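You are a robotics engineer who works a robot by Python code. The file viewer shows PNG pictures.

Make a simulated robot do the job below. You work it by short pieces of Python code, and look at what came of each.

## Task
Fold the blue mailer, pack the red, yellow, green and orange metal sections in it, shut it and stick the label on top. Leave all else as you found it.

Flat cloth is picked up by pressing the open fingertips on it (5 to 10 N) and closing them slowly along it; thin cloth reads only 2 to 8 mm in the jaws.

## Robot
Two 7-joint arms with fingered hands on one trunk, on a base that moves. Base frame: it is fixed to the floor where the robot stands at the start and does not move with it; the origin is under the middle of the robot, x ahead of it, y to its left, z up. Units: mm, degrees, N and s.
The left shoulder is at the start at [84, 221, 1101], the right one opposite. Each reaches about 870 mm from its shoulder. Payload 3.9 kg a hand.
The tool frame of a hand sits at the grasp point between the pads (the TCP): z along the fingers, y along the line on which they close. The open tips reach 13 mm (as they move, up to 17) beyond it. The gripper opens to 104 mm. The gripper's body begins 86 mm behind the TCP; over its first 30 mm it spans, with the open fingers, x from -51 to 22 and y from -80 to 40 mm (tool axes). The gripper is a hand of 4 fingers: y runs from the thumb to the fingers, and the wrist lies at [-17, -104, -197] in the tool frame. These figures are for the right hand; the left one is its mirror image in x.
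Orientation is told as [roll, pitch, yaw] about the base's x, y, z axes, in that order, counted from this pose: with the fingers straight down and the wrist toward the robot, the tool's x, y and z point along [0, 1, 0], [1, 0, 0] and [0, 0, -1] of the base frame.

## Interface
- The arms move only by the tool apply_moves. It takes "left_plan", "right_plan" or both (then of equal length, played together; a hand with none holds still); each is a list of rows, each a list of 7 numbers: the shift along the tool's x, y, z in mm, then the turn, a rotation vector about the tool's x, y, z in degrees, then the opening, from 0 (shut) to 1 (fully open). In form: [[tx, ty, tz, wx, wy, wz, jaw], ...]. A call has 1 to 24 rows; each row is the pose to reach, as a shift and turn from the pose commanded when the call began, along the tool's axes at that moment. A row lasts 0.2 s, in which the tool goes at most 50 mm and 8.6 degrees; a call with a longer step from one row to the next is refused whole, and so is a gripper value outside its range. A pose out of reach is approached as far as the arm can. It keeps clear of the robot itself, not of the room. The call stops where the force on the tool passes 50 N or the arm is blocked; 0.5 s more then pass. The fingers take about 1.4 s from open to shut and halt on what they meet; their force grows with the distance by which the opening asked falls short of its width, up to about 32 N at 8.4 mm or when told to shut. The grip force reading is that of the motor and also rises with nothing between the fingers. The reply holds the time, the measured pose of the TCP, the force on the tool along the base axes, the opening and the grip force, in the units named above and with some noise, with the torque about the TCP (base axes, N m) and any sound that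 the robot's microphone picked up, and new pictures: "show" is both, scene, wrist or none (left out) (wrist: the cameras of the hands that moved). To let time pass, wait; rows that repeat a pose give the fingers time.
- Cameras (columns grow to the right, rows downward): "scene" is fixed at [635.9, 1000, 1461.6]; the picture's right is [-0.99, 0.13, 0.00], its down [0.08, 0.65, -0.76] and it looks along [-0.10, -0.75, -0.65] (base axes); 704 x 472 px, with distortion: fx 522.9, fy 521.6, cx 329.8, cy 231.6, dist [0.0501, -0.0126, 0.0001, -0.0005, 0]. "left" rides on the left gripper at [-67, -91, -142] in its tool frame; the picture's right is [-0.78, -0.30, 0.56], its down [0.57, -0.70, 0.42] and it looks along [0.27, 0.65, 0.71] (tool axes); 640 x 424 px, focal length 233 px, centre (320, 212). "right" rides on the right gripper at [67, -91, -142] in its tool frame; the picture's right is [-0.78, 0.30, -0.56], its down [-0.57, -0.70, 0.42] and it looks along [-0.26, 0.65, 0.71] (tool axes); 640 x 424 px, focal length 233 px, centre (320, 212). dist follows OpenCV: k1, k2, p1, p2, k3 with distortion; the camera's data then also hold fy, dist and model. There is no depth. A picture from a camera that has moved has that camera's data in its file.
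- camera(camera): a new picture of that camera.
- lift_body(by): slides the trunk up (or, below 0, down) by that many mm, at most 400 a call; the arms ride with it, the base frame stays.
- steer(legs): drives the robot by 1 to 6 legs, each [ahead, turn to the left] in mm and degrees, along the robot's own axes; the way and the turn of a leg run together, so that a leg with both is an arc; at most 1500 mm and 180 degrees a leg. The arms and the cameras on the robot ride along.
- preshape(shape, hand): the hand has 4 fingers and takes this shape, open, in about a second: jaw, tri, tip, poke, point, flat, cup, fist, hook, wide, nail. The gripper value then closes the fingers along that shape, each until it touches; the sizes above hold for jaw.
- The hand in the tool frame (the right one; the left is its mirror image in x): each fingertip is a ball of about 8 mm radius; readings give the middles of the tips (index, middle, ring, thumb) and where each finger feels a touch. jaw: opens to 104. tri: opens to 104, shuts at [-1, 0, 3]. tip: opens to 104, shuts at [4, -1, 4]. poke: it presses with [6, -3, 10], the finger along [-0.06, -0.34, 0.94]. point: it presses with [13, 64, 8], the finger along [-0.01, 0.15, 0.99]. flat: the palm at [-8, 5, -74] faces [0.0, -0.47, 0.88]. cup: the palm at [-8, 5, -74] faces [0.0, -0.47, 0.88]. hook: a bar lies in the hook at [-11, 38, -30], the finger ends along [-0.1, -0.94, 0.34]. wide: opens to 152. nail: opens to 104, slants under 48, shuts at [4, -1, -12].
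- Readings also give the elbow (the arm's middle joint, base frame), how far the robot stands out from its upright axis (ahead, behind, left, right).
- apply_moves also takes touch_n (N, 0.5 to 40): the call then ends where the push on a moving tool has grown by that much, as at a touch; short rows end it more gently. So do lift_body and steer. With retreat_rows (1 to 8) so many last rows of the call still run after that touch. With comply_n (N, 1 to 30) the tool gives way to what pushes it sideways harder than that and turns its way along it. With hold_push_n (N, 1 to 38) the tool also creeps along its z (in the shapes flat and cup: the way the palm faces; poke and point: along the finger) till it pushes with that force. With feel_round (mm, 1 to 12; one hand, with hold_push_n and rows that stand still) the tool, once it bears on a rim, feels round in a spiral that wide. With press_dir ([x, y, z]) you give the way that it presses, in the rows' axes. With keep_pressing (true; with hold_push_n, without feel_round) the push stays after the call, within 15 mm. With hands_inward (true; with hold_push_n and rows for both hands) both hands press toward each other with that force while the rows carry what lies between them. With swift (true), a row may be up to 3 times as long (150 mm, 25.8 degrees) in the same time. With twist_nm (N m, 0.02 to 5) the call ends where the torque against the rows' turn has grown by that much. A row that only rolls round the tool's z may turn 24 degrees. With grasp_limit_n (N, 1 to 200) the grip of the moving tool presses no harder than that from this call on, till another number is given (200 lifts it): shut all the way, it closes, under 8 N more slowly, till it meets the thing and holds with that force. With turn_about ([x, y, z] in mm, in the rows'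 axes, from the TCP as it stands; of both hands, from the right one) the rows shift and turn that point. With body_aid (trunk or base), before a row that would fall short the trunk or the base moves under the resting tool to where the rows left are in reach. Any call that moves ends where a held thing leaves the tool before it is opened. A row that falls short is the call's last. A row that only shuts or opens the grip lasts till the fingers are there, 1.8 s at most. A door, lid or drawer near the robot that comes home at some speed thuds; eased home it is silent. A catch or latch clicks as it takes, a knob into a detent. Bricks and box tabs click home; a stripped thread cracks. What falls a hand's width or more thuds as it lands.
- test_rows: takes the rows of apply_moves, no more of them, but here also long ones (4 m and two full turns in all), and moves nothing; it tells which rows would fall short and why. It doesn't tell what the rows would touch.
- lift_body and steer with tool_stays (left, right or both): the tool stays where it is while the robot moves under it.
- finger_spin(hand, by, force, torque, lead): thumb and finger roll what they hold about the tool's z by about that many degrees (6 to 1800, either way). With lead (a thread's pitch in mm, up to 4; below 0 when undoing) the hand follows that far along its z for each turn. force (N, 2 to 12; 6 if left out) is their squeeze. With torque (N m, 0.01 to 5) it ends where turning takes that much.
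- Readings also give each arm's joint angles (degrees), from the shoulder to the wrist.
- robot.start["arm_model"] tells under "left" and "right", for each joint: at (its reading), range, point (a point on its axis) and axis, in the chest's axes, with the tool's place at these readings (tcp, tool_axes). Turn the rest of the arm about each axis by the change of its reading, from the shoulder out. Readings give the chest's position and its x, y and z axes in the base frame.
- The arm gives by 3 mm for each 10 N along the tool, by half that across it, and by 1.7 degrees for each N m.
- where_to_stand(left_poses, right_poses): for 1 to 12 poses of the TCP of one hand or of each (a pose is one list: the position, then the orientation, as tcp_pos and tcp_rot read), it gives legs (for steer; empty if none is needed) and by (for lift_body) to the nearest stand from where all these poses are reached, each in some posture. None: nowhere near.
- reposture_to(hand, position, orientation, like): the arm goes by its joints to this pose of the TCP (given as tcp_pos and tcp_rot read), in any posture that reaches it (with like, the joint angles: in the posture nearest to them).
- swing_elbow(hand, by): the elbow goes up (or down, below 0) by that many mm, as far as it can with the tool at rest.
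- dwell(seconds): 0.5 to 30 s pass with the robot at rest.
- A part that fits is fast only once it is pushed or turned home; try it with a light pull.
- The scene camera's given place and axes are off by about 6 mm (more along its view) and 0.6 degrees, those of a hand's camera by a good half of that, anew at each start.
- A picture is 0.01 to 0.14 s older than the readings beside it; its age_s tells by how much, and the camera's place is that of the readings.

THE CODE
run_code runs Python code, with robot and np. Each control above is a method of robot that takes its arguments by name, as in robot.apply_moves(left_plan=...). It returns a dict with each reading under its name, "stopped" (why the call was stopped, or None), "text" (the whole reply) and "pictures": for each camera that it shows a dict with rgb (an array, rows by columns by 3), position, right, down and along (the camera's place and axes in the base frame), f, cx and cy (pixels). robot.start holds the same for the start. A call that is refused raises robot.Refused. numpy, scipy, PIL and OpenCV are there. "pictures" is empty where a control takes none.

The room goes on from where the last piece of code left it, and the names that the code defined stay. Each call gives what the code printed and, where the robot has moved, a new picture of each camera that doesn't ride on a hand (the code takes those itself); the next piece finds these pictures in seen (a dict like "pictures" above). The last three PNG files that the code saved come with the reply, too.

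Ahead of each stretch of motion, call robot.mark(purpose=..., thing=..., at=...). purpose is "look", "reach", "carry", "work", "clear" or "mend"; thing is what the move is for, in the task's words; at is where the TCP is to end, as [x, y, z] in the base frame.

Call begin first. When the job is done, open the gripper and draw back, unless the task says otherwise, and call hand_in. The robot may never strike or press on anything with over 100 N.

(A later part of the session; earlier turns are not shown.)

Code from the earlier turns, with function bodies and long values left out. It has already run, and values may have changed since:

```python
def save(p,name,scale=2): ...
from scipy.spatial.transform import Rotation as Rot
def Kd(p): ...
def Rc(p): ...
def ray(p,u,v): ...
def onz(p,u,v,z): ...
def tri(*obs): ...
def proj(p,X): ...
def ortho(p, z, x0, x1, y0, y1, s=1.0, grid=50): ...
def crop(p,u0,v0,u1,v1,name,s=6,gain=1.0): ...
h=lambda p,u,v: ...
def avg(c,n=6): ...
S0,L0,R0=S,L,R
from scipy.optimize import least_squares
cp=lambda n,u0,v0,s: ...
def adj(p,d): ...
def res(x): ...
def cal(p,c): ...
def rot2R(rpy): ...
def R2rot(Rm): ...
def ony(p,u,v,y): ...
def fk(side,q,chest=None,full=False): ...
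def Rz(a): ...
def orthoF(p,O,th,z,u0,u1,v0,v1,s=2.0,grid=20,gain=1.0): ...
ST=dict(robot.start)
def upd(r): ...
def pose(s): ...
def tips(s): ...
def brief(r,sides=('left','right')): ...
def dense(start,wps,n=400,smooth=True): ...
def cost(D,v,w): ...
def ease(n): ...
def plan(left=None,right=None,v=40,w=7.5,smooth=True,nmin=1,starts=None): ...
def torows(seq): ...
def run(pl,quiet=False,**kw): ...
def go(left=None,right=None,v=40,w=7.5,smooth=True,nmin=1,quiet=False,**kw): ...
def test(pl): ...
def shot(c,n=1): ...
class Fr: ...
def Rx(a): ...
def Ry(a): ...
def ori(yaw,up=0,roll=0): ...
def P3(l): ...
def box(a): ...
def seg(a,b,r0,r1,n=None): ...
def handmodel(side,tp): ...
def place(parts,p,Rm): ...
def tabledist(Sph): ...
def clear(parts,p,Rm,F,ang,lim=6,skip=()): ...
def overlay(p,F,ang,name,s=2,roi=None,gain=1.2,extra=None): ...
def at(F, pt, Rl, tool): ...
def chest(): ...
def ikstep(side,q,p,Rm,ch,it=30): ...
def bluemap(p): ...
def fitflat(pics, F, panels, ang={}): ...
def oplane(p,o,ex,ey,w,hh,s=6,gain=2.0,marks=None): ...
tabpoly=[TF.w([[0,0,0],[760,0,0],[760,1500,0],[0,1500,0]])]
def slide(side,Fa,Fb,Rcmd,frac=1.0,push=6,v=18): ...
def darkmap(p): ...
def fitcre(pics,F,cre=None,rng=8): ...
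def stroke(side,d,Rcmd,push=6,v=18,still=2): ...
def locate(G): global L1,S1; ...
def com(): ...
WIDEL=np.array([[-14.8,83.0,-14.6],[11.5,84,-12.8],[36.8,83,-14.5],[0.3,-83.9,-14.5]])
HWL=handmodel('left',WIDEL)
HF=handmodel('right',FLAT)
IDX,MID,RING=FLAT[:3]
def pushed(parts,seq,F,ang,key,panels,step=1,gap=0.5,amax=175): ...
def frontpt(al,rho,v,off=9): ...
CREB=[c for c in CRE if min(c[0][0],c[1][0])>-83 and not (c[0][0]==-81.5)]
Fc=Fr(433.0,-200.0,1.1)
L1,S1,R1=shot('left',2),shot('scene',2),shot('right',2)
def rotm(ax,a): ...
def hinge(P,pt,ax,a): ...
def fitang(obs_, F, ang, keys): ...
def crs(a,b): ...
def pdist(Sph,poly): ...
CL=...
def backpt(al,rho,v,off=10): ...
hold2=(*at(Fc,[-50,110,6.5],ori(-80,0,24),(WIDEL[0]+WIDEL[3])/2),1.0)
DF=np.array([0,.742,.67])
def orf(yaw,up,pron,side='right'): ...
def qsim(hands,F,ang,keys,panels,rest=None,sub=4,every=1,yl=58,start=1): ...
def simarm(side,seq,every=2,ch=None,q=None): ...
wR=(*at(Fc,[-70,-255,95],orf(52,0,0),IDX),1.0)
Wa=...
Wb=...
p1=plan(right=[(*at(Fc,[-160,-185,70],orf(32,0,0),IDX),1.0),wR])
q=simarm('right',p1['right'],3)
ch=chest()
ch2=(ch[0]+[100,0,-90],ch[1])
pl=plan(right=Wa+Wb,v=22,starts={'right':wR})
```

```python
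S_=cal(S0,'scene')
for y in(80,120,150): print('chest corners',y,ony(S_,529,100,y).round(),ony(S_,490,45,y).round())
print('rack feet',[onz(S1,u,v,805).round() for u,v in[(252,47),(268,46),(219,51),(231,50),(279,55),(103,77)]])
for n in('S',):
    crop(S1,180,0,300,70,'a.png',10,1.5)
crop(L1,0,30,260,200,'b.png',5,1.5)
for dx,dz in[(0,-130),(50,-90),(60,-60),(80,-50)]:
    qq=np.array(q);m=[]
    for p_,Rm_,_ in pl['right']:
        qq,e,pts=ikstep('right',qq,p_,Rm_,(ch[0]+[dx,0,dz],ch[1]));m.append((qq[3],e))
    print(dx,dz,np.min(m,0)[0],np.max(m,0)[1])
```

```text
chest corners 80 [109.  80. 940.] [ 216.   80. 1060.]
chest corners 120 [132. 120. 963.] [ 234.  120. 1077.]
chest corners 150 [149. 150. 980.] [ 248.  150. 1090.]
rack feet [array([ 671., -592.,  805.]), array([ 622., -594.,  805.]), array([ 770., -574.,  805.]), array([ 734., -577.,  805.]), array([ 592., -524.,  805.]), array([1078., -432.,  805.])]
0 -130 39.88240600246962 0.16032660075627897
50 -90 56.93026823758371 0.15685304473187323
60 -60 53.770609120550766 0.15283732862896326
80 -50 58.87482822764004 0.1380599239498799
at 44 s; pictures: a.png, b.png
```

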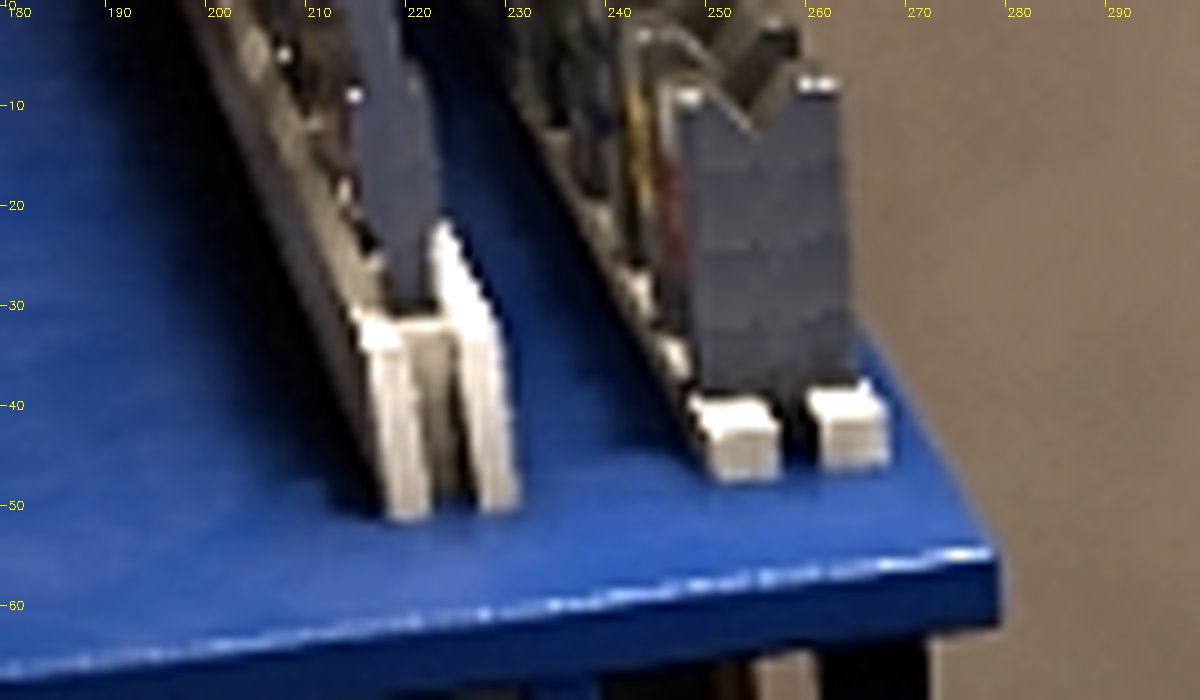

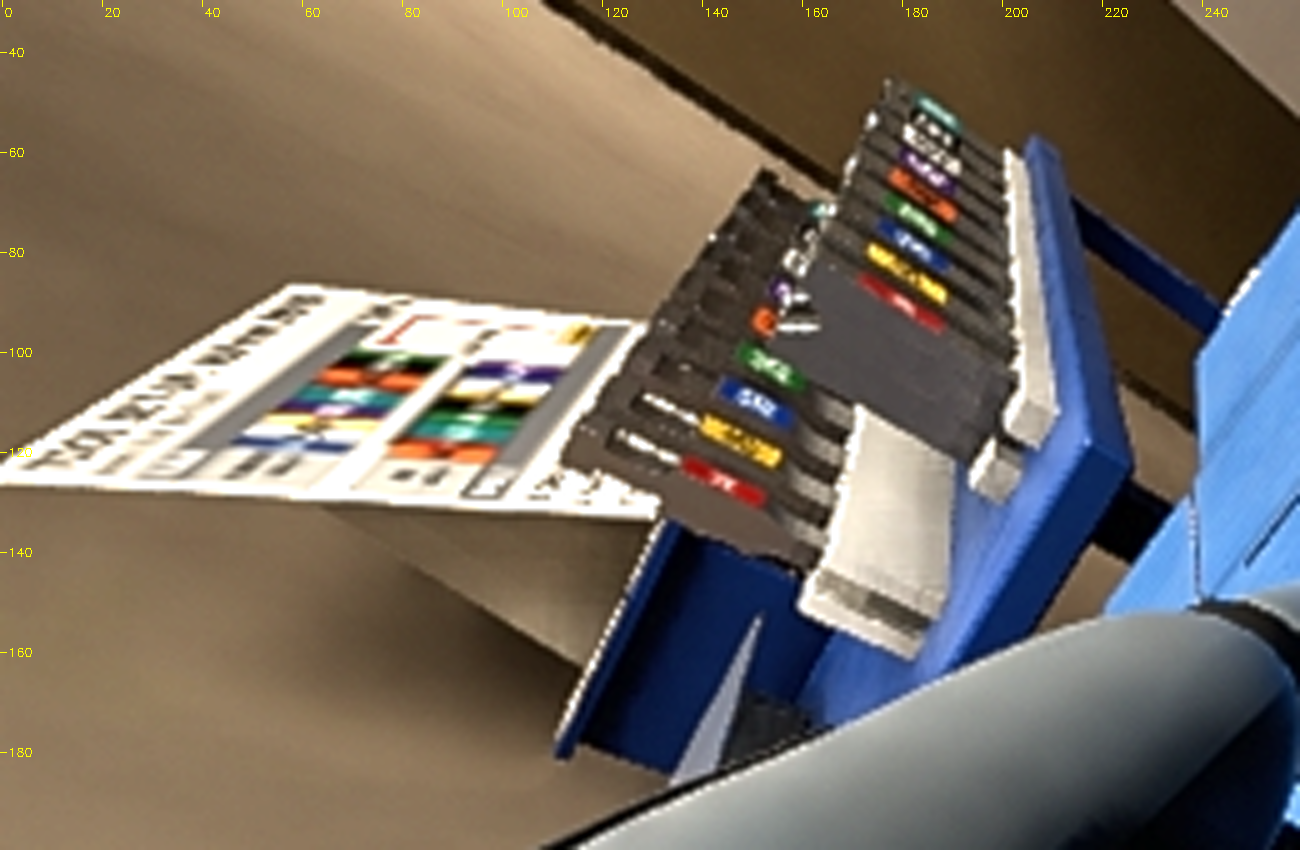

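```python
CF=Fr(594,-530,11,0)
def boxd(Sph,F,lo,hi):
    q=F.l(Sph[:,:3]);d=np.maximum(np.array(lo)-q,q-np.array(hi));return (np.where((d>0).any(1),np.linalg.norm(np.maximum(d,0),axis=1),d.max(1))-Sph[:,3]).min()
def cartclear(parts,seq):
    o=[]
    for p,Rm,*_ in seq:
        H=place(parts,p,Rm);Sph=np.r_[np.concatenate(list(H.values())),[[*H['wrist'][-1,:3],70]]]
        o.append((boxd(Sph,CF,[0,-750,770],[500,0,808]),boxd(Sph,CF,[12,-750,800],[220,-60,950])))
    return np.min(o,0).round()
Wa=[(*at(Fc,q,orf(y,u,pr),IDX),1.0) for q,y,u,pr in[([-160,-185,70],32,0,0),([-80,-245,92],48,0,0),([60,-235,62],58,-4,8),([136,-218,18],62,-5,15),([147,-192,-22],63,-3,18),([150,-150,-58],64,2,20),([150,-121,-55],66,4,20),([148,-116,-28],68,4,22)]]
Wb=[(*at(Fc,backpt(a,64,v,9),orf(y,u,pr),IDX),1.0) for a,v,y,u,pr in[(10,-114,72,4,25),(25,-106,78,5,36),(45,-100,84,6,50),(65,-96,88,6,62),(90,-92,92,5,70),(110,-90,94,4,72),(130,-90,94,2,72),(150,-90,94,0,72)]]
pl=plan(right=Wa+Wb,v=22);ch2=(ch[0]+[0,0,-110],ch[1])
print(cartclear(HF,pl['right']))
p1=plan(right=Wa[:2]);q=simarm('right',p1['right'],9)
p2=plan(right=Wa[2:]+Wb,v=22,starts={'right':Wa[1]});simarm('right',p2['right'],4,ch2,q)
a,rest=qsim([(HF,pl['right']),(HWL,[hold2])],Fc,{'F':63},['B','lid','eBR','dR','oR','eFR','dL'],['B','lid','eBR','dR','oR','iR','eFR','dL','T'],sub=4)
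simarm('left',[hold2,hold2],1,ch2)
```

```text
[33. 16.]
0 [ 212. -381.  818.] q [-62.  28.  18. 138.  65. -51. -45.] e 0 elb [-186. -327. 1125.] wr [ 129. -442. 1016.]
7 [ 308. -530.  865.] q [-37.  56.  30. 104.  99. -72. -70.] e 0 elb [ -55. -459. 1126.] wr [ 252. -620. 1062.]
0 [ 308. -530.  865.] q [-43.  59.  46. 112. 106. -81. -61.] e 0 elb [ -66. -468. 1048.] wr [ 252. -620. 1062.]
4 [ 375. -530.  861.] q [-30.  69.  34. 103. 105. -79. -64.] e 0 elb [  -5. -493. 1058.] wr [ 326. -617. 1061.]
8 [ 460. -530.  847.] q [ -5.  75.   9.  90. 104. -78. -72.] e 0 elb [  83. -503. 1062.] wr [ 419. -611. 1051.]
12 [ 542. -522.  821.] q [ 20.  67.  -9.  73.  96. -80. -81.] e 0 elb [ 169. -479. 1040.] wr [ 501. -599. 1027.]
16 [ 582. -486.  758.] q [ 27.  57. -15.  64.  92. -76. -92.] e 0 elb [ 206. -449. 1010.] wr [ 534. -568.  960.]
20 [ 592. -417.  720.] q [ 24.  51. -15.  67.  93. -71. -96.] e 0 elb [ 203. -433.  982.] wr [ 537. -520.  910.]
24 [ 615. -400.  793.] q [  29.   54.  -13.   70.   96.  -80. -107.] e 0 elb [ 219. -438. 1004.] wr [ 563. -512.  979.]
28 [ 636. -367.  844.] q [  32.   53.  -11.   71.  100.  -86. -131.] e 0 elb [ 229. -435. 1010.] wr [ 576. -498. 1014.]
32 [ 592. -330.  887.] q [  22.   57.   -4.   88.  106.  -89. -147.] e 0 elb [ 188. -456. 1006.] wr [ 538. -476. 1047.]
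35 [ 553. -329.  867.] q [  12.   60.   -2.   99.  104.  -85. -146.] e 0 elb [ 147. -469. 1002.] wr [ 498. -463. 1037.]
25 B=0 lid=0 eBR=4 dR=0 oR=0 eFR=0 dL=0 | 0index-eBR | tab 96
26 B=0 lid=0 eBR=7 dR=0 oR=0 eFR=0 dL=0 | 0index-eBR | tab 84
27 B=0 lid=0 eBR=2 dR=0 oR=0 eFR=0 dL=0 | 0index-eBR | tab 72
29 B=2 lid=0 eBR=9 dR=0 oR=0 eFR=0 dL=0 | 0palm-eBR | tab 41
30 B=3 lid=0 eBR=15 dR=0 oR=0 eFR=0 dL=0 | 0palm-eBR | tab 21
31 B=11 lid=-4 eBR=25 dR=8 oR=0 eFR=0 dL=0 | 0palm-eBR 0ring-dR | tab 13
32 B=16 lid=-5 eBR=33 dR=26 oR=0 eFR=0 dL=0 | 0index-eBR 0palm-eBR 0ring-dR | tab 10
33 B=33 lid=-17 eBR=29 dR=24 oR=0 eFR=0 dL=0 | 0index-eBR 0palm-eBR 0ring-dR | tab 9
34 B=42 lid=0 eBR=24 dR=12 oR=0 eFR=0 dL=0 | 0index-eBR 0middle-dR 0palm-dR 0ring-dR | tab 12
35 B=47 lid=5 eBR=21 dR=15 oR=0 eFR=0 dL=0 | 0index-eBR 0palm-dR | tab 15
36 B=54 lid=7 eBR=13 dR=9 oR=0 eFR=0 dL=0 | 0index-eBR 0palm-dR | tab 22
37 B=60 lid=5 eBR=9 dR=6 oR=0 eFR=0 dL=0 | 0index-eBR 0palm-dR | tab 29
38 B=66 lid=1 eBR=0 dR=7 oR=0 eFR=0 dL=0 | 0index-B 0index-dR 0index-eBR | tab 37
39 B=73 lid=4 eBR=-1 dR=10 oR=0 eFR=0 dL=0 | 0index-B 0index-dR | tab 45
40 B=80 lid=10 eBR=0 dR=10 oR=0 eFR=0 dL=0 | 0index-B 0index-dR 0index-lid | tab 53
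41 B=93 lid=5 eBR=0 dR=1 oR=0 eFR=0 dL=0 | 0index-B 0index-dR 0index-lid | tab 58
42 B=109 lid=-3 eBR=0 dR=0 oR=0 eFR=0 dL=0 | 0index-B | tab 57
43 B=127 lid=-27 eBR=0 dR=-4 oR=0 eFR=0 dL=0 | 0index-B | tab 50
44 B=143 lid=-12 eBR=0 dR=0 oR=0 eFR=0 dL=-10 | 0index-B 1palm-lid 1wrist-dL | tab 39
45 B=149 lid=-26 eBR=0 dR=0 oR=0 eFR=0 dL=0 | 0index-B 1palm-lid 1wrist-dL | tab 34
0 [393. -89. 794.] q [ 20.  24. -66. 125.   8. -70.  -6.] e 0 elb [186. 312. 882.] wr [310.   1. 980.]
1 [393. -89. 794.] q [ 20.  24. -66. 125.   8. -70.  -6.] e 0 elb [186. 312. 882.] wr [310.   1. 980.]
at 44 s; pictures: none, as the robot has not moved
```

```python
midW=(WIDEL[0]+WIDEL[3])/2
hold2=(*at(Fc,[-46,110,6.5],ori(-81,1.3,23),midW),1.0)
print(Fc.l(WIDEL@hold2[1].T+hold2[0]),clear(HWL,*hold2[:2],Fc,{'F':63},14,skip=('base','oL','sL','iL')))
p,Rm=pose('left')
robot.mark(purpose='reach',thing='blue mailer',at=Wa[1][0].round().tolist())
pl=plan(left=[(p+[-3,0,18],Rm,1),(hold2[0]+[0,0,14],hold2[1],1)],right=Wa[:2]);r=run(pl)
r=upd(robot.lift_body(by=-90,tool_stays='both'));brief(r)
print(Fc.l(tips('left')))
```

```text
[[-39.8  26.4   5.5]
 [-15.1  29.5  14.1]
 [  7.1  34.3  25.6]
 [-52.2 193.6   7.5]] index-table:-1 middle-table:8 thumb-table:1
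t 46.4 stopped: None
  left [396.5, -86.7, 795.2] [23.0, 0.1, -80.1] F [0.3, 0.6, 3.5] M [-0.25, 0.02, 0.11] w 151.2 gf 0.1 elb [152.5, 308.3, 979.1] q [12.8, 23.4, -67.4, 109.7, 3.4, -52.4, -9.7]
  right [308.9, -530.8, 867.1] [0.0, -0.1, 49.3] F [0.3, -0.9, 0.3] M [0.01, -0.02, -0.02] w 0.0 gf 0.0 elb [-43.6, -439.0, 1083.7] q [-31.1, 46.8, 33.0, 104.0, 90.5, -81.3, -70.0]
  * left_touch : [[-18.5, 87.2, -8.9], None, None, None]
  * left joints allow a turn about the tool's z of : [230.0, -70.0]
  * right joints allow a turn about the tool's z of : [300.0, -140.0]
t 48.2 stopped: None
  left [396.0, -86.7, 794.9] [22.9, 0.2, -80.0] F [0.1, 0.4, 1.8] M [-0.17, 0.02, 0.1] w 151.2 gf 0.1 elb [172.8, 311.2, 901.1] q [17.2, 24.1, -64.6, 122.6, 8.6, -66.6, -9.4]
  right [308.7, -530.4, 867.4] [0.0, -0.1, 49.3] F [-0.5, -0.1, 0.2] M [-0.02, 0.01, 0.01] w 0.0 gf 0.1 elb [-50.3, -450.6, 1019.0] q [-33.9, 50.7, 43.4, 111.1, 96.8, -88.0, -61.9]
  * left_touch : [[-18.9, 85.7, -9.2], None, None, None]
[[-41.2  29.2   5. ]
 [-17.3  31.4  12.2]
 [  5.6  35.   25.7]
 [-52.6 195.8  10.9]]
at 48 s; pictures: scene
```

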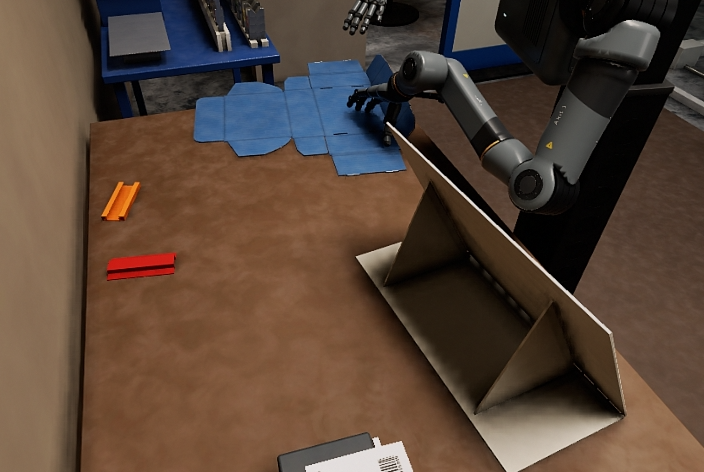

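```python
RcmdL=pose('left')[1]
robot.mark(purpose='work',thing='blue mailer',at=ST['left_tcp_pos'])
dn=RcmdL.T@[0,0,-1]
r=upd(robot.apply_moves(left_plan=[[*(dn*k),-.7,0,0,1] for k in(2,4,5,5,5)],hold_push_n=24,keep_pressing=True,press_dir=dn.tolist()))
RcmdL=RcmdL@Rx(-.7)
brief(r,['left']);print(r['left_fingertips'])
L1,S1,R1=shot('left',2),shot('scene',2),shot('right',2)
Gm=fitcre([R1],Fc,CREB,rng=5);print(Gm,fitcre([L1],Fc,CREB,rng=5),Fc.l(tips('left')))
overlay(L1,Fc,{'F':63},'a.png');overlay(R1,Fc,{'F':63},'b.png',extra=tabpoly)
```

```text
t 49.7 stopped: None
  left [396.2, -86.8, 790.9] [22.9, -1.8, -80.2] F [0.9, 5.0, 23.9] M [-0.72, 0.27, 0.18] w 152.0 gf 0.1 elb [169.2, 316.0, 900.7] q [16.1, 24.8, -64.4, 121.9, 8.4, -63.2, -9.6]
  * left_mean force : [0.82, 5.21, 23.76]
  * left_still pressing with : 24
  * left_touch : [[-20.7, 90.6, -11.3], None, None, [-1.0, -84.1, -8.7]]
  * right_mean force : [-0.23, 0.24, -0.1]
  * left joints allow a turn about the tool's z of : [230.0, -80.0]
[[-15.1, 84.7, -16.0], [10.2, 84.3, -12.4], [36.8, 84.2, -15.8], [1.2, -84.3, -14.9]]
Fr(438.6,-194.9,2.20,797.8) Fr(431.3,-199.2,1.65,797.8) [[-41.8  27.4   4.6]
 [-17.4  31.8  11.1]
 [  5.4  35.8  24.6]
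 [-52.1 196.9   4.6]]
at 50 s; pictures: scene, a.png, b.png
```

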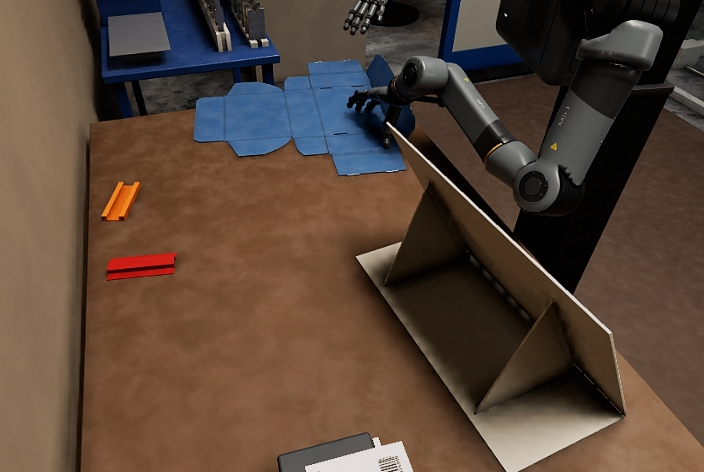

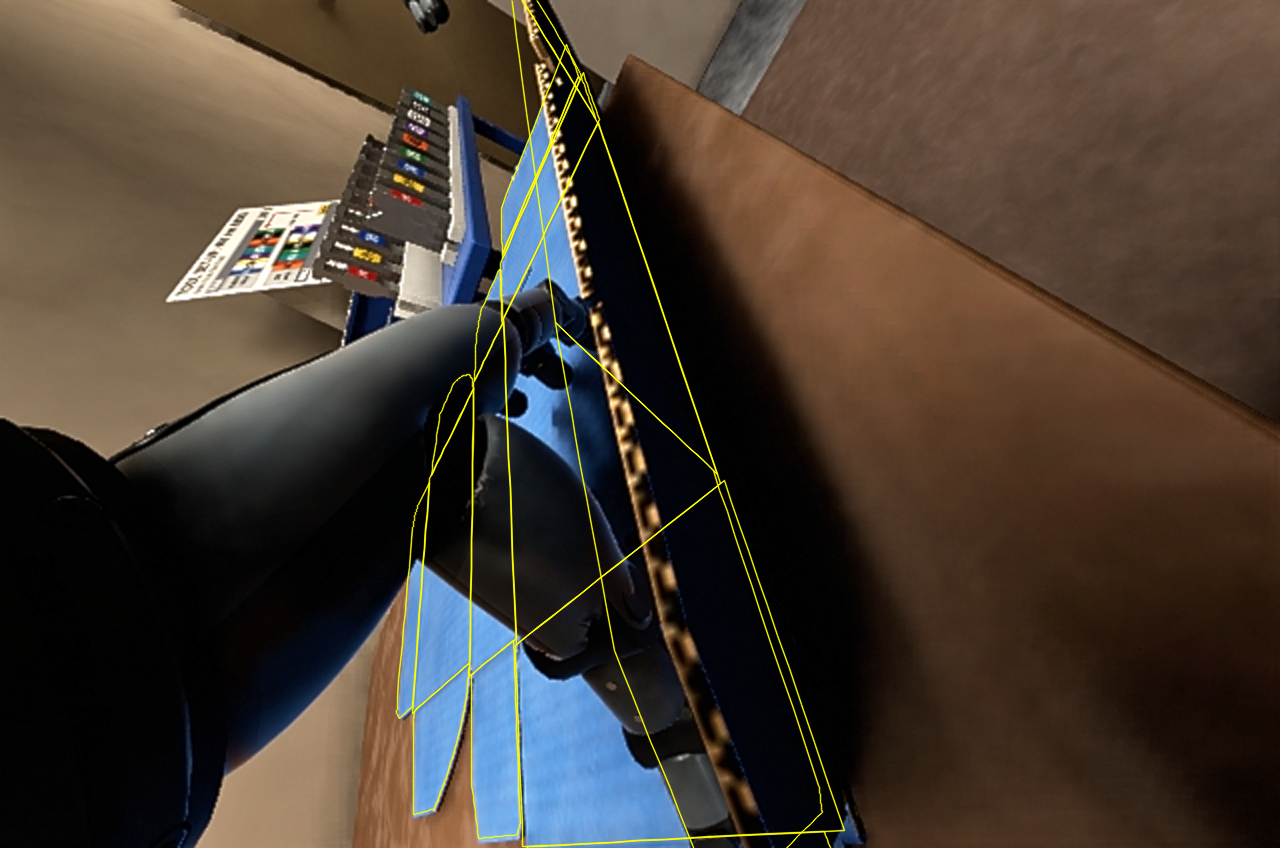

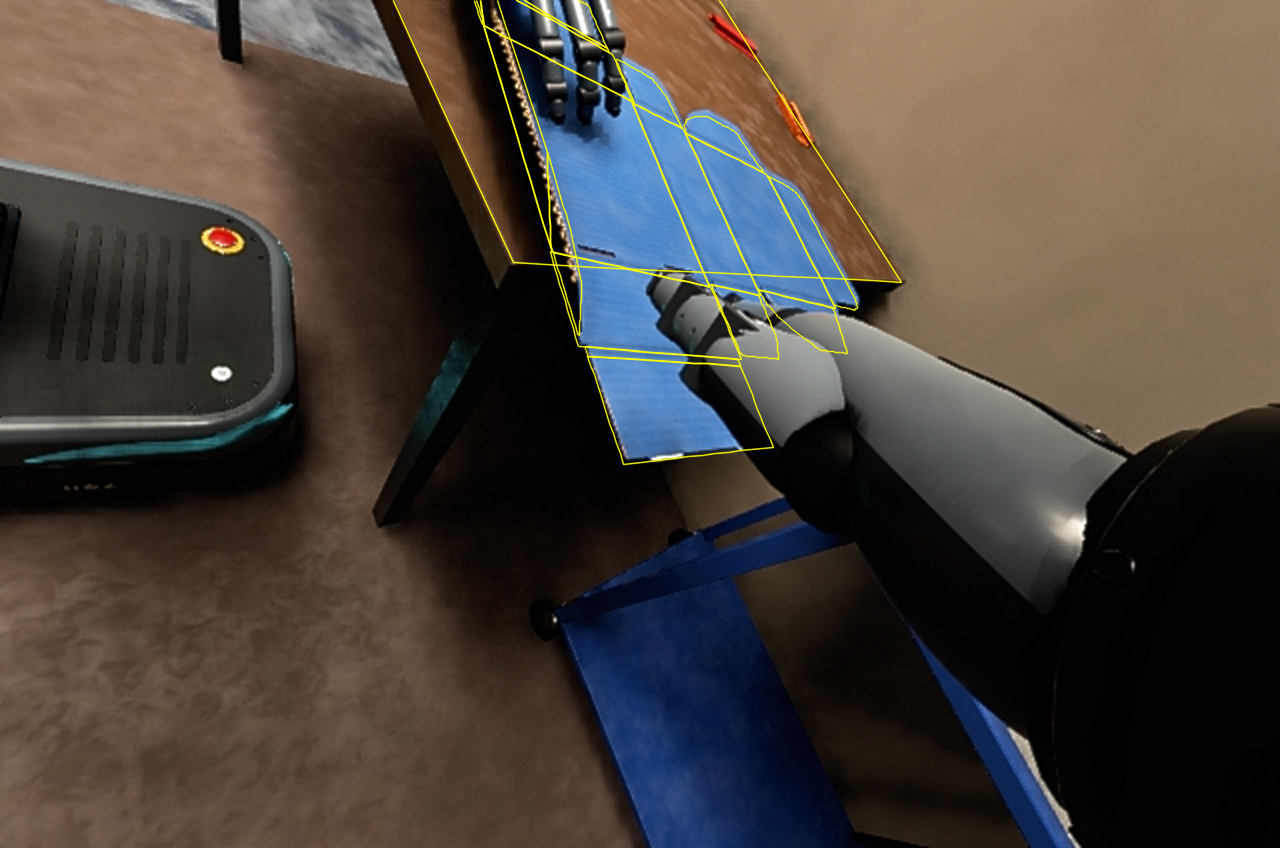

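```python
p2=plan(right=Wa[2:]+Wb[:3],v=24);test(p2)
robot.mark(purpose='work',thing='blue mailer',at=Wb[-1][0].round().tolist())
r=run(p2);print(r['left_ft_force'],r['left_moment'],r['right_fingertips'],Fc.l(tips('right')))
L1,S1,R1=shot('left',2),shot('scene',2),shot('right',2)
A={'F':57,'B':55,'eBR':12,'dR':10}
overlay(R1,Fc,A,'b.png');overlay(S1,Fc,A,'c.png',s=4,roi=(160,0,460,200))
```

```text
every row is in reach
right fingertips at the last pose, as now bent (base frame): [[569.0, -299.0, 836.0], [588.0, -278.0, 848.0], [607.0, -275.0, 870.0], [557.0, -349.0, 842.0]]
t 56.8 stopped: None
  right [637.6, -373.3, 834.2] [-38.4, 5.3, 116.3] F [3.3, -4.3, -2.0] M [0.02, 0.04, 0.05] w 96.0 gf 0.1 elb [238.5, -412.7, 1005.4] q [31.5, 46.6, -5.8, 66.7, 91.4, -87.9, -131.6]
  * left_still pressing with : 24
  * left_touch : [[-19.1, 86.2, -7.0], None, None, [-2.6, -85.3, -8.9]]
  * right_touch : [[14.3, 84.0, -47.2], None, [-35.4, 72.0, -62.7], None]
  * right joints allow a turn about the tool's z of : [150.0, -80.0]
[0.9, 2.5, 20.5] [-1.17, 0.19, 0.44] [[15.5, 94.4, -22.8], [-10.6, 108.0, -20.9], [-39.9, 96.8, -24.3], [39.9, 56.0, -47.0]] [[ 137.1 -102.7   35.9]
 [ 150.3  -80.    49.3]
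 [ 173.1  -79.4   71.1]
 [ 122.3 -151.5   43.2]]
at 57 s; pictures: scene, b.png, c.png
```

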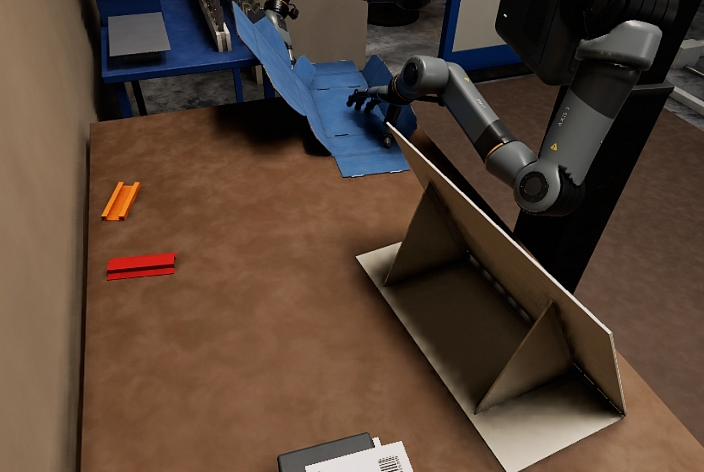

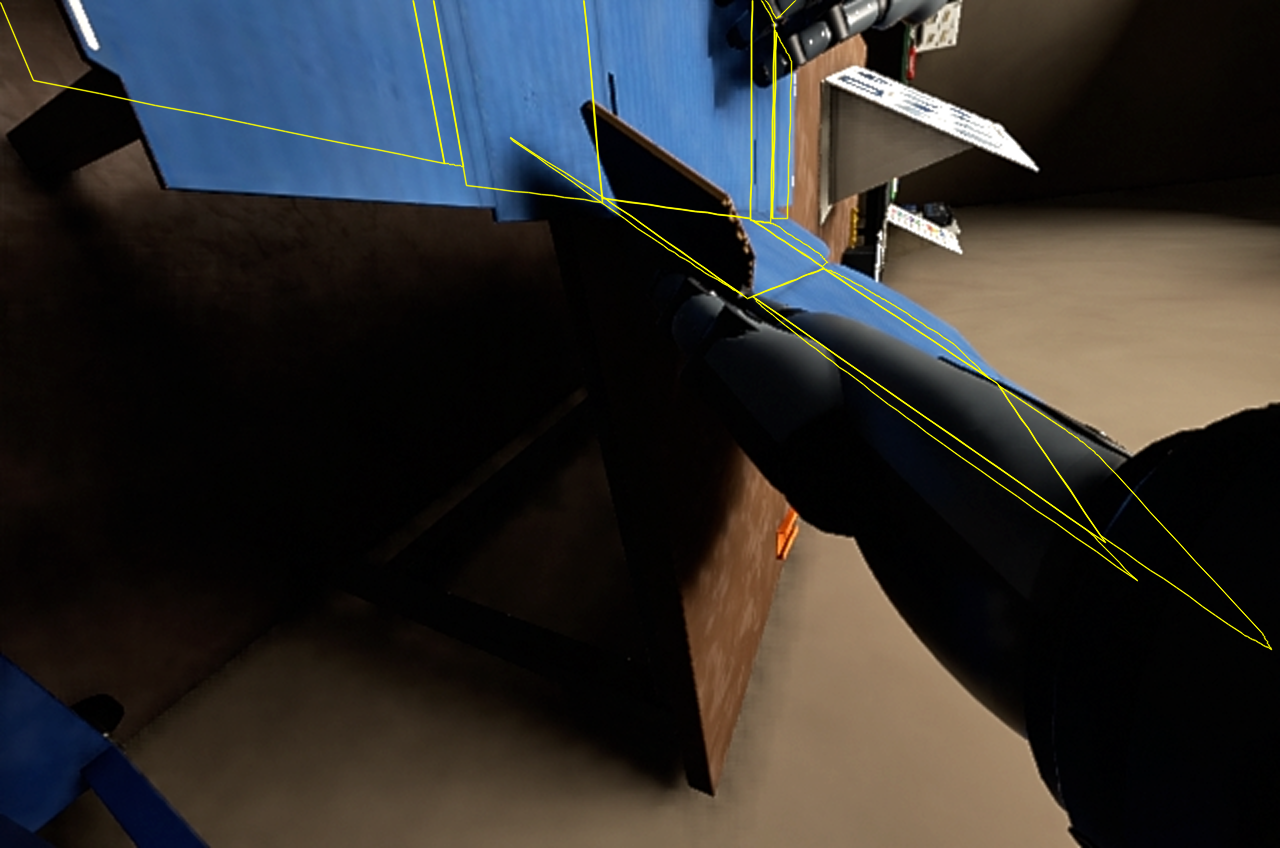

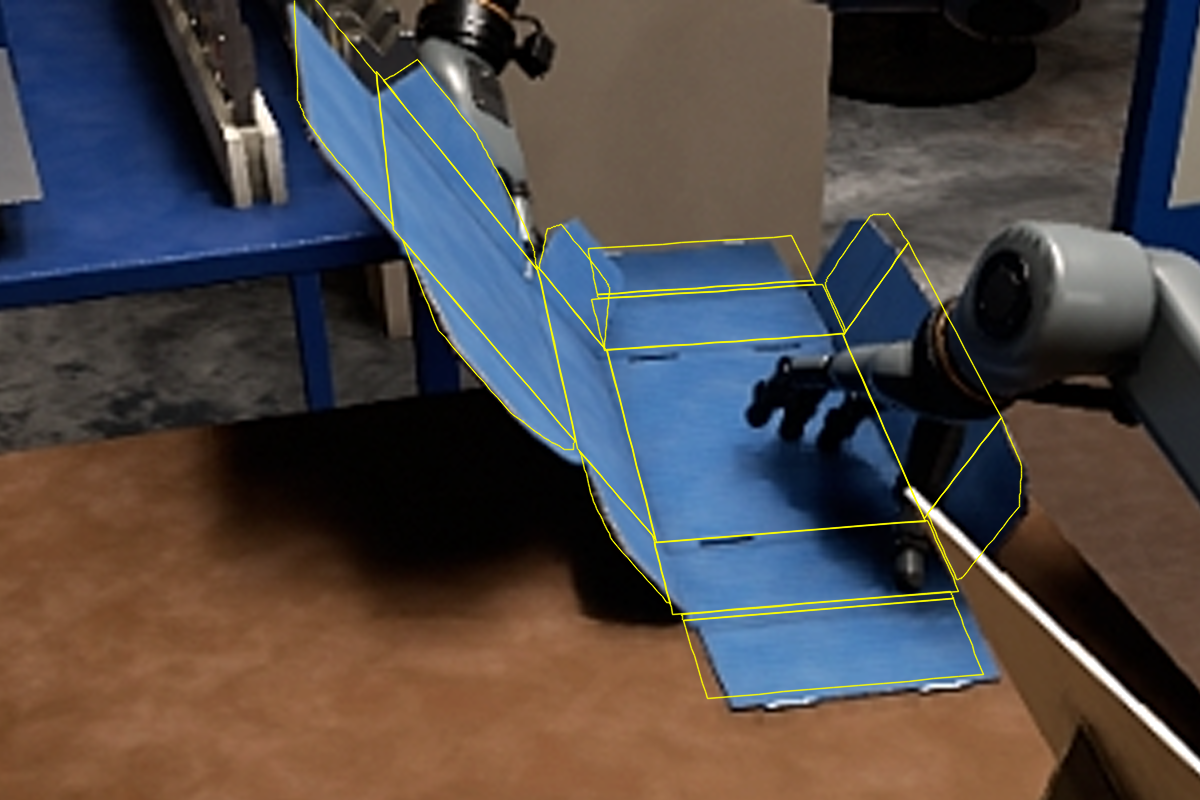

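```python
def fitpts(obs_,F,ang={},keys=()):
    # obs_: (pic, point or (panel,idx), u, v)
    def res(x):
        G=Fr(*x[:3]);a=dict(ang);a.update(zip(keys,x[3:]));B=box(a)
        return np.concatenate([proj(p,G.w(B[m[0]][m[1]] if isinstance(m[0],str) else m))[0]-[u,v] for p,m,u,v in obs_])
    s=least_squares(res,[F.o[0],F.o[1],F.th]+[ang.get(k,45) for k in keys],loss='soft_l1');a=dict(ang);a.update(zip(keys,s.x[3:].round(1)))
    return Fr(*s.x[:3]),a,s.fun.round(1)
sc=lambda c,r_,u0=160,v0=0,s=4:(u0+c/s-.5,v0+r_/s-.5)
ob=[(S1,m,*sc(c,r_)) for m,c,r_ in[((60,-117.7,0),630,358),((27,-117.7,0),677,356),((-27,-117.7,0),755,349),((-60,-117.7,0),800,346),((60,117.7,0),702,543),((27,117.7,0),752,539),((76,285.5,0),730,707),((-76,285.5,0),999,677)]]
print(fitpts(ob,Fc))
Gm=fitcre([S1],fitpts(ob,Fc)[0],[c for c in CREB if max(c[0][0],c[1][0])<83],rng=3);print(Gm,Gm.l(tips('left')),Gm.l(tips('right')))
overlay(L1,Gm,A,'a.png');overlay(R1,Gm,A,'b.png')
```

```text
(Fr(435.9,-192.3,3.72,797.8), {}, array([-0.2,  0.6,  0. , -0. ,  0. , -0. ,  0.6, -0.4, -1.2, -0.2, -0.1, -0.6, -0.2,  0.4,  0.9, -0. ]))
Fr(433.7,-190.6,3.02,797.8) [[-40.3  21.5   5.2]
 [-16.6  20.9  15.7]
 [  6.3  24.5  29.1]
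 [-49.  186.4   7.3]] [[ 132.4 -116.6   35.9]
 [ 146.4  -94.3   49.3]
 [ 169.2  -94.6   71.1]
 [ 116.  -164.9   43.2]]
at 57 s; pictures: a.png, b.png
```

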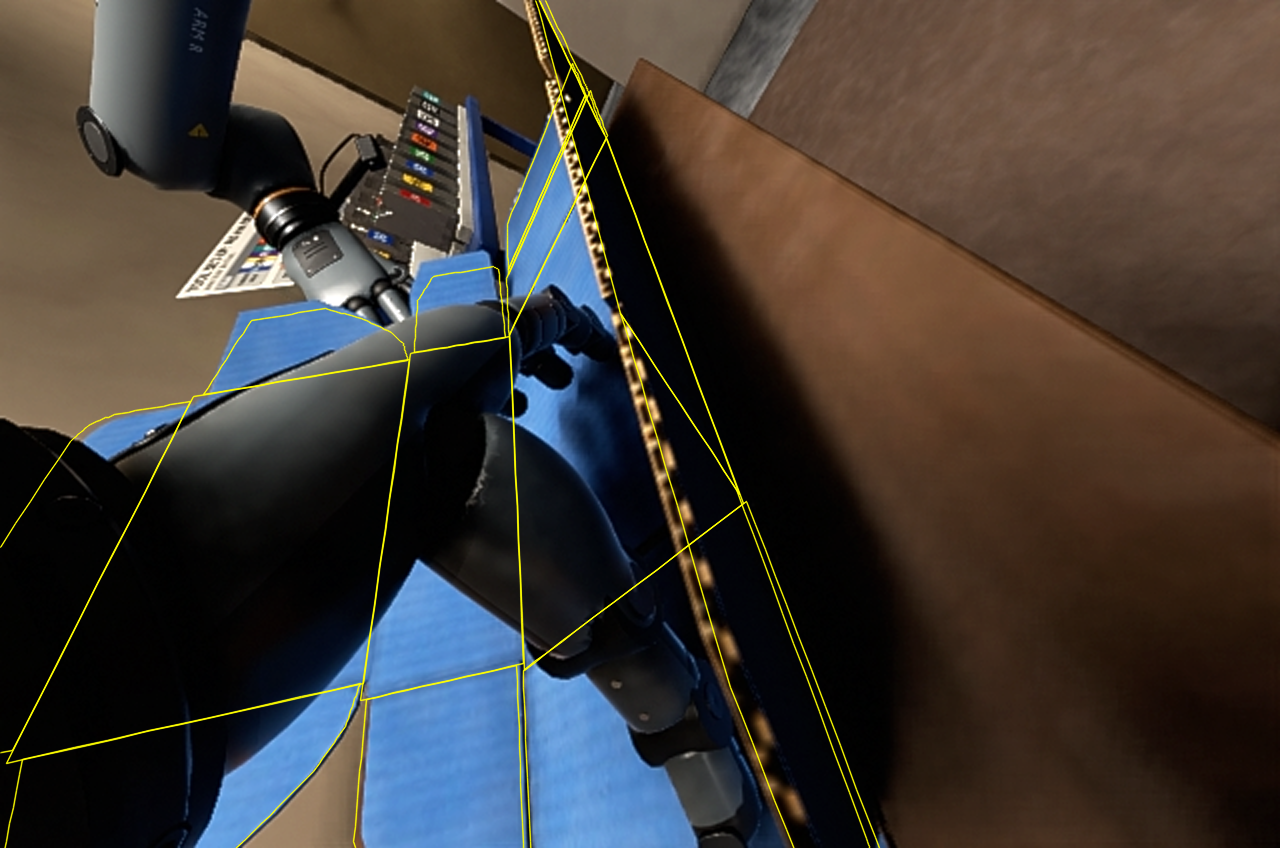

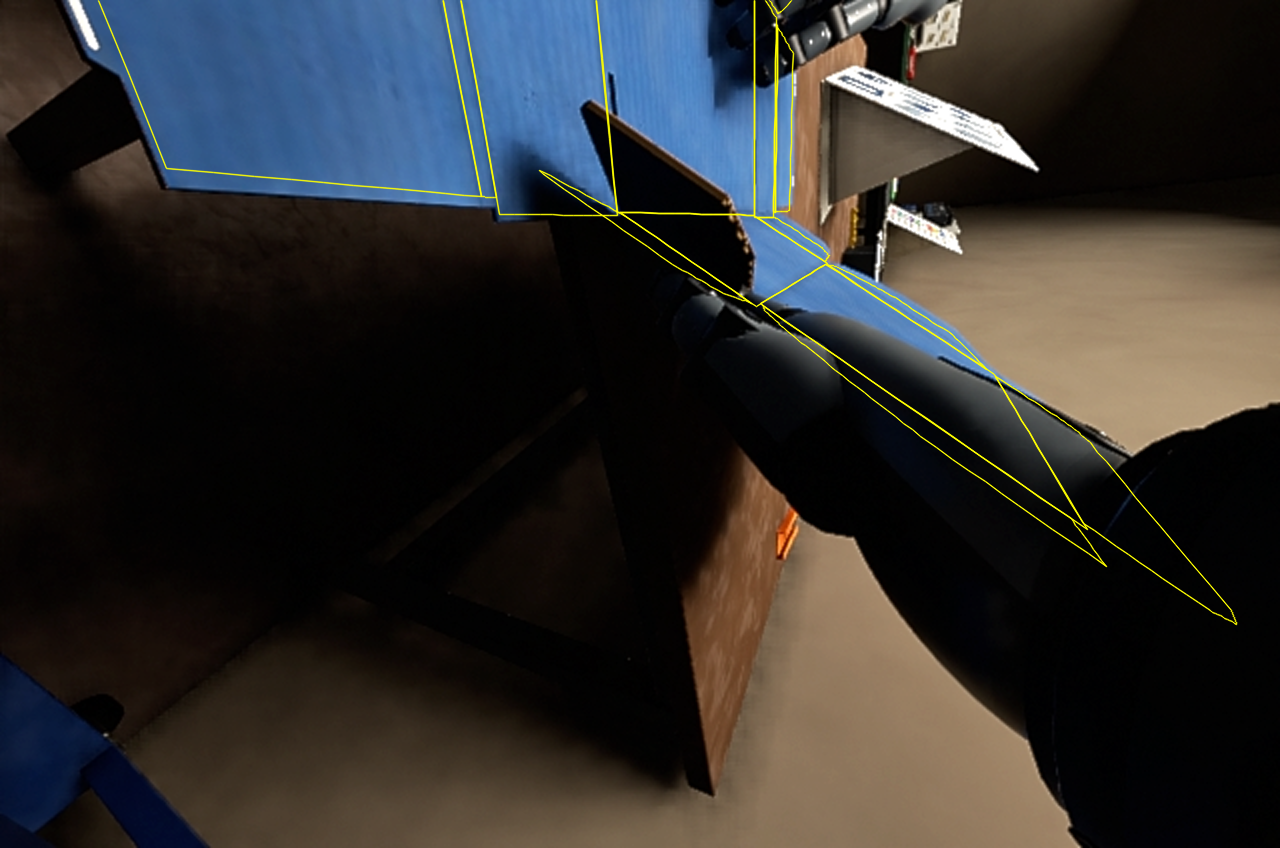

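```python
Fc=Fr(434,-191,3.3)
Wb=[(*at(Fc,backpt(a,63,v,8),orf(y,u,pr),IDX),1.0) for a,v,y,u,pr in[(58,-112,90,6,60),(75,-106,95,6,68),(95,-102,97,5,72),(112,-100,97,4,74)]]
p2=plan(right=Wb,v=16,w=4);test(p2)
r=run(p2);print(r['left_ft_force'],r['left_moment'],r['right_fingertips'],Fc.l(tips('right')))
L1,S1,R1=shot('left',2),shot('scene',2),shot('right',2)
A={'F':57,'B':112}
overlay(L1,Fc,A,'a.png');overlay(R1,Fc,A,'b.png');overlay(S1,Fc,A,'c.png',s=4,roi=(160,0,460,200))
```

```text
every row is in reach
right fingertips at the last pose, as now bent (base frame): [[508.0, -286.0, 862.0], [507.0, -260.0, 876.0], [513.0, -250.0, 903.0], [517.0, -336.0, 868.0]]
t 60.1 stopped: None
  right [597.3, -318.5, 890.3] [-53.0, 18.1, 142.6] F [4.7, -0.9, 0.8] M [0.01, -0.12, -0.09] w 0.0 gf 0.1 elb [207.2, -426.9, 1000.0] q [24.2, 48.4, -0.8, 84.0, 98.3, -96.6, -153.9]
  * left_still pressing with : 24
  * left_touch : [[-20.5, 88.1, -10.2], None, None, [-1.9, -83.9, -8.7]]
  * right_touch : [[21.0, 100.6, -19.0], [-7.2, 113.9, -17.8], None, None]
  * right joints allow a turn about the tool's z of : [140.0, -30.0]
[-0.7, 2.6, 24.9] [-0.64, 0.25, 0.17] [[15.6, 91.8, -19.3], [-11.1, 105.3, -18.6], [-39.9, 96.8, -24.3], [39.9, 56.0, -47.0]] [[  73.6  -98.8   63.2]
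 [  69.8  -73.6   78.9]
 [  78.   -63.8  106.6]
 [  76.  -149.4   71.7]]
at 60 s; pictures: scene, a.png, b.png, c.png
```

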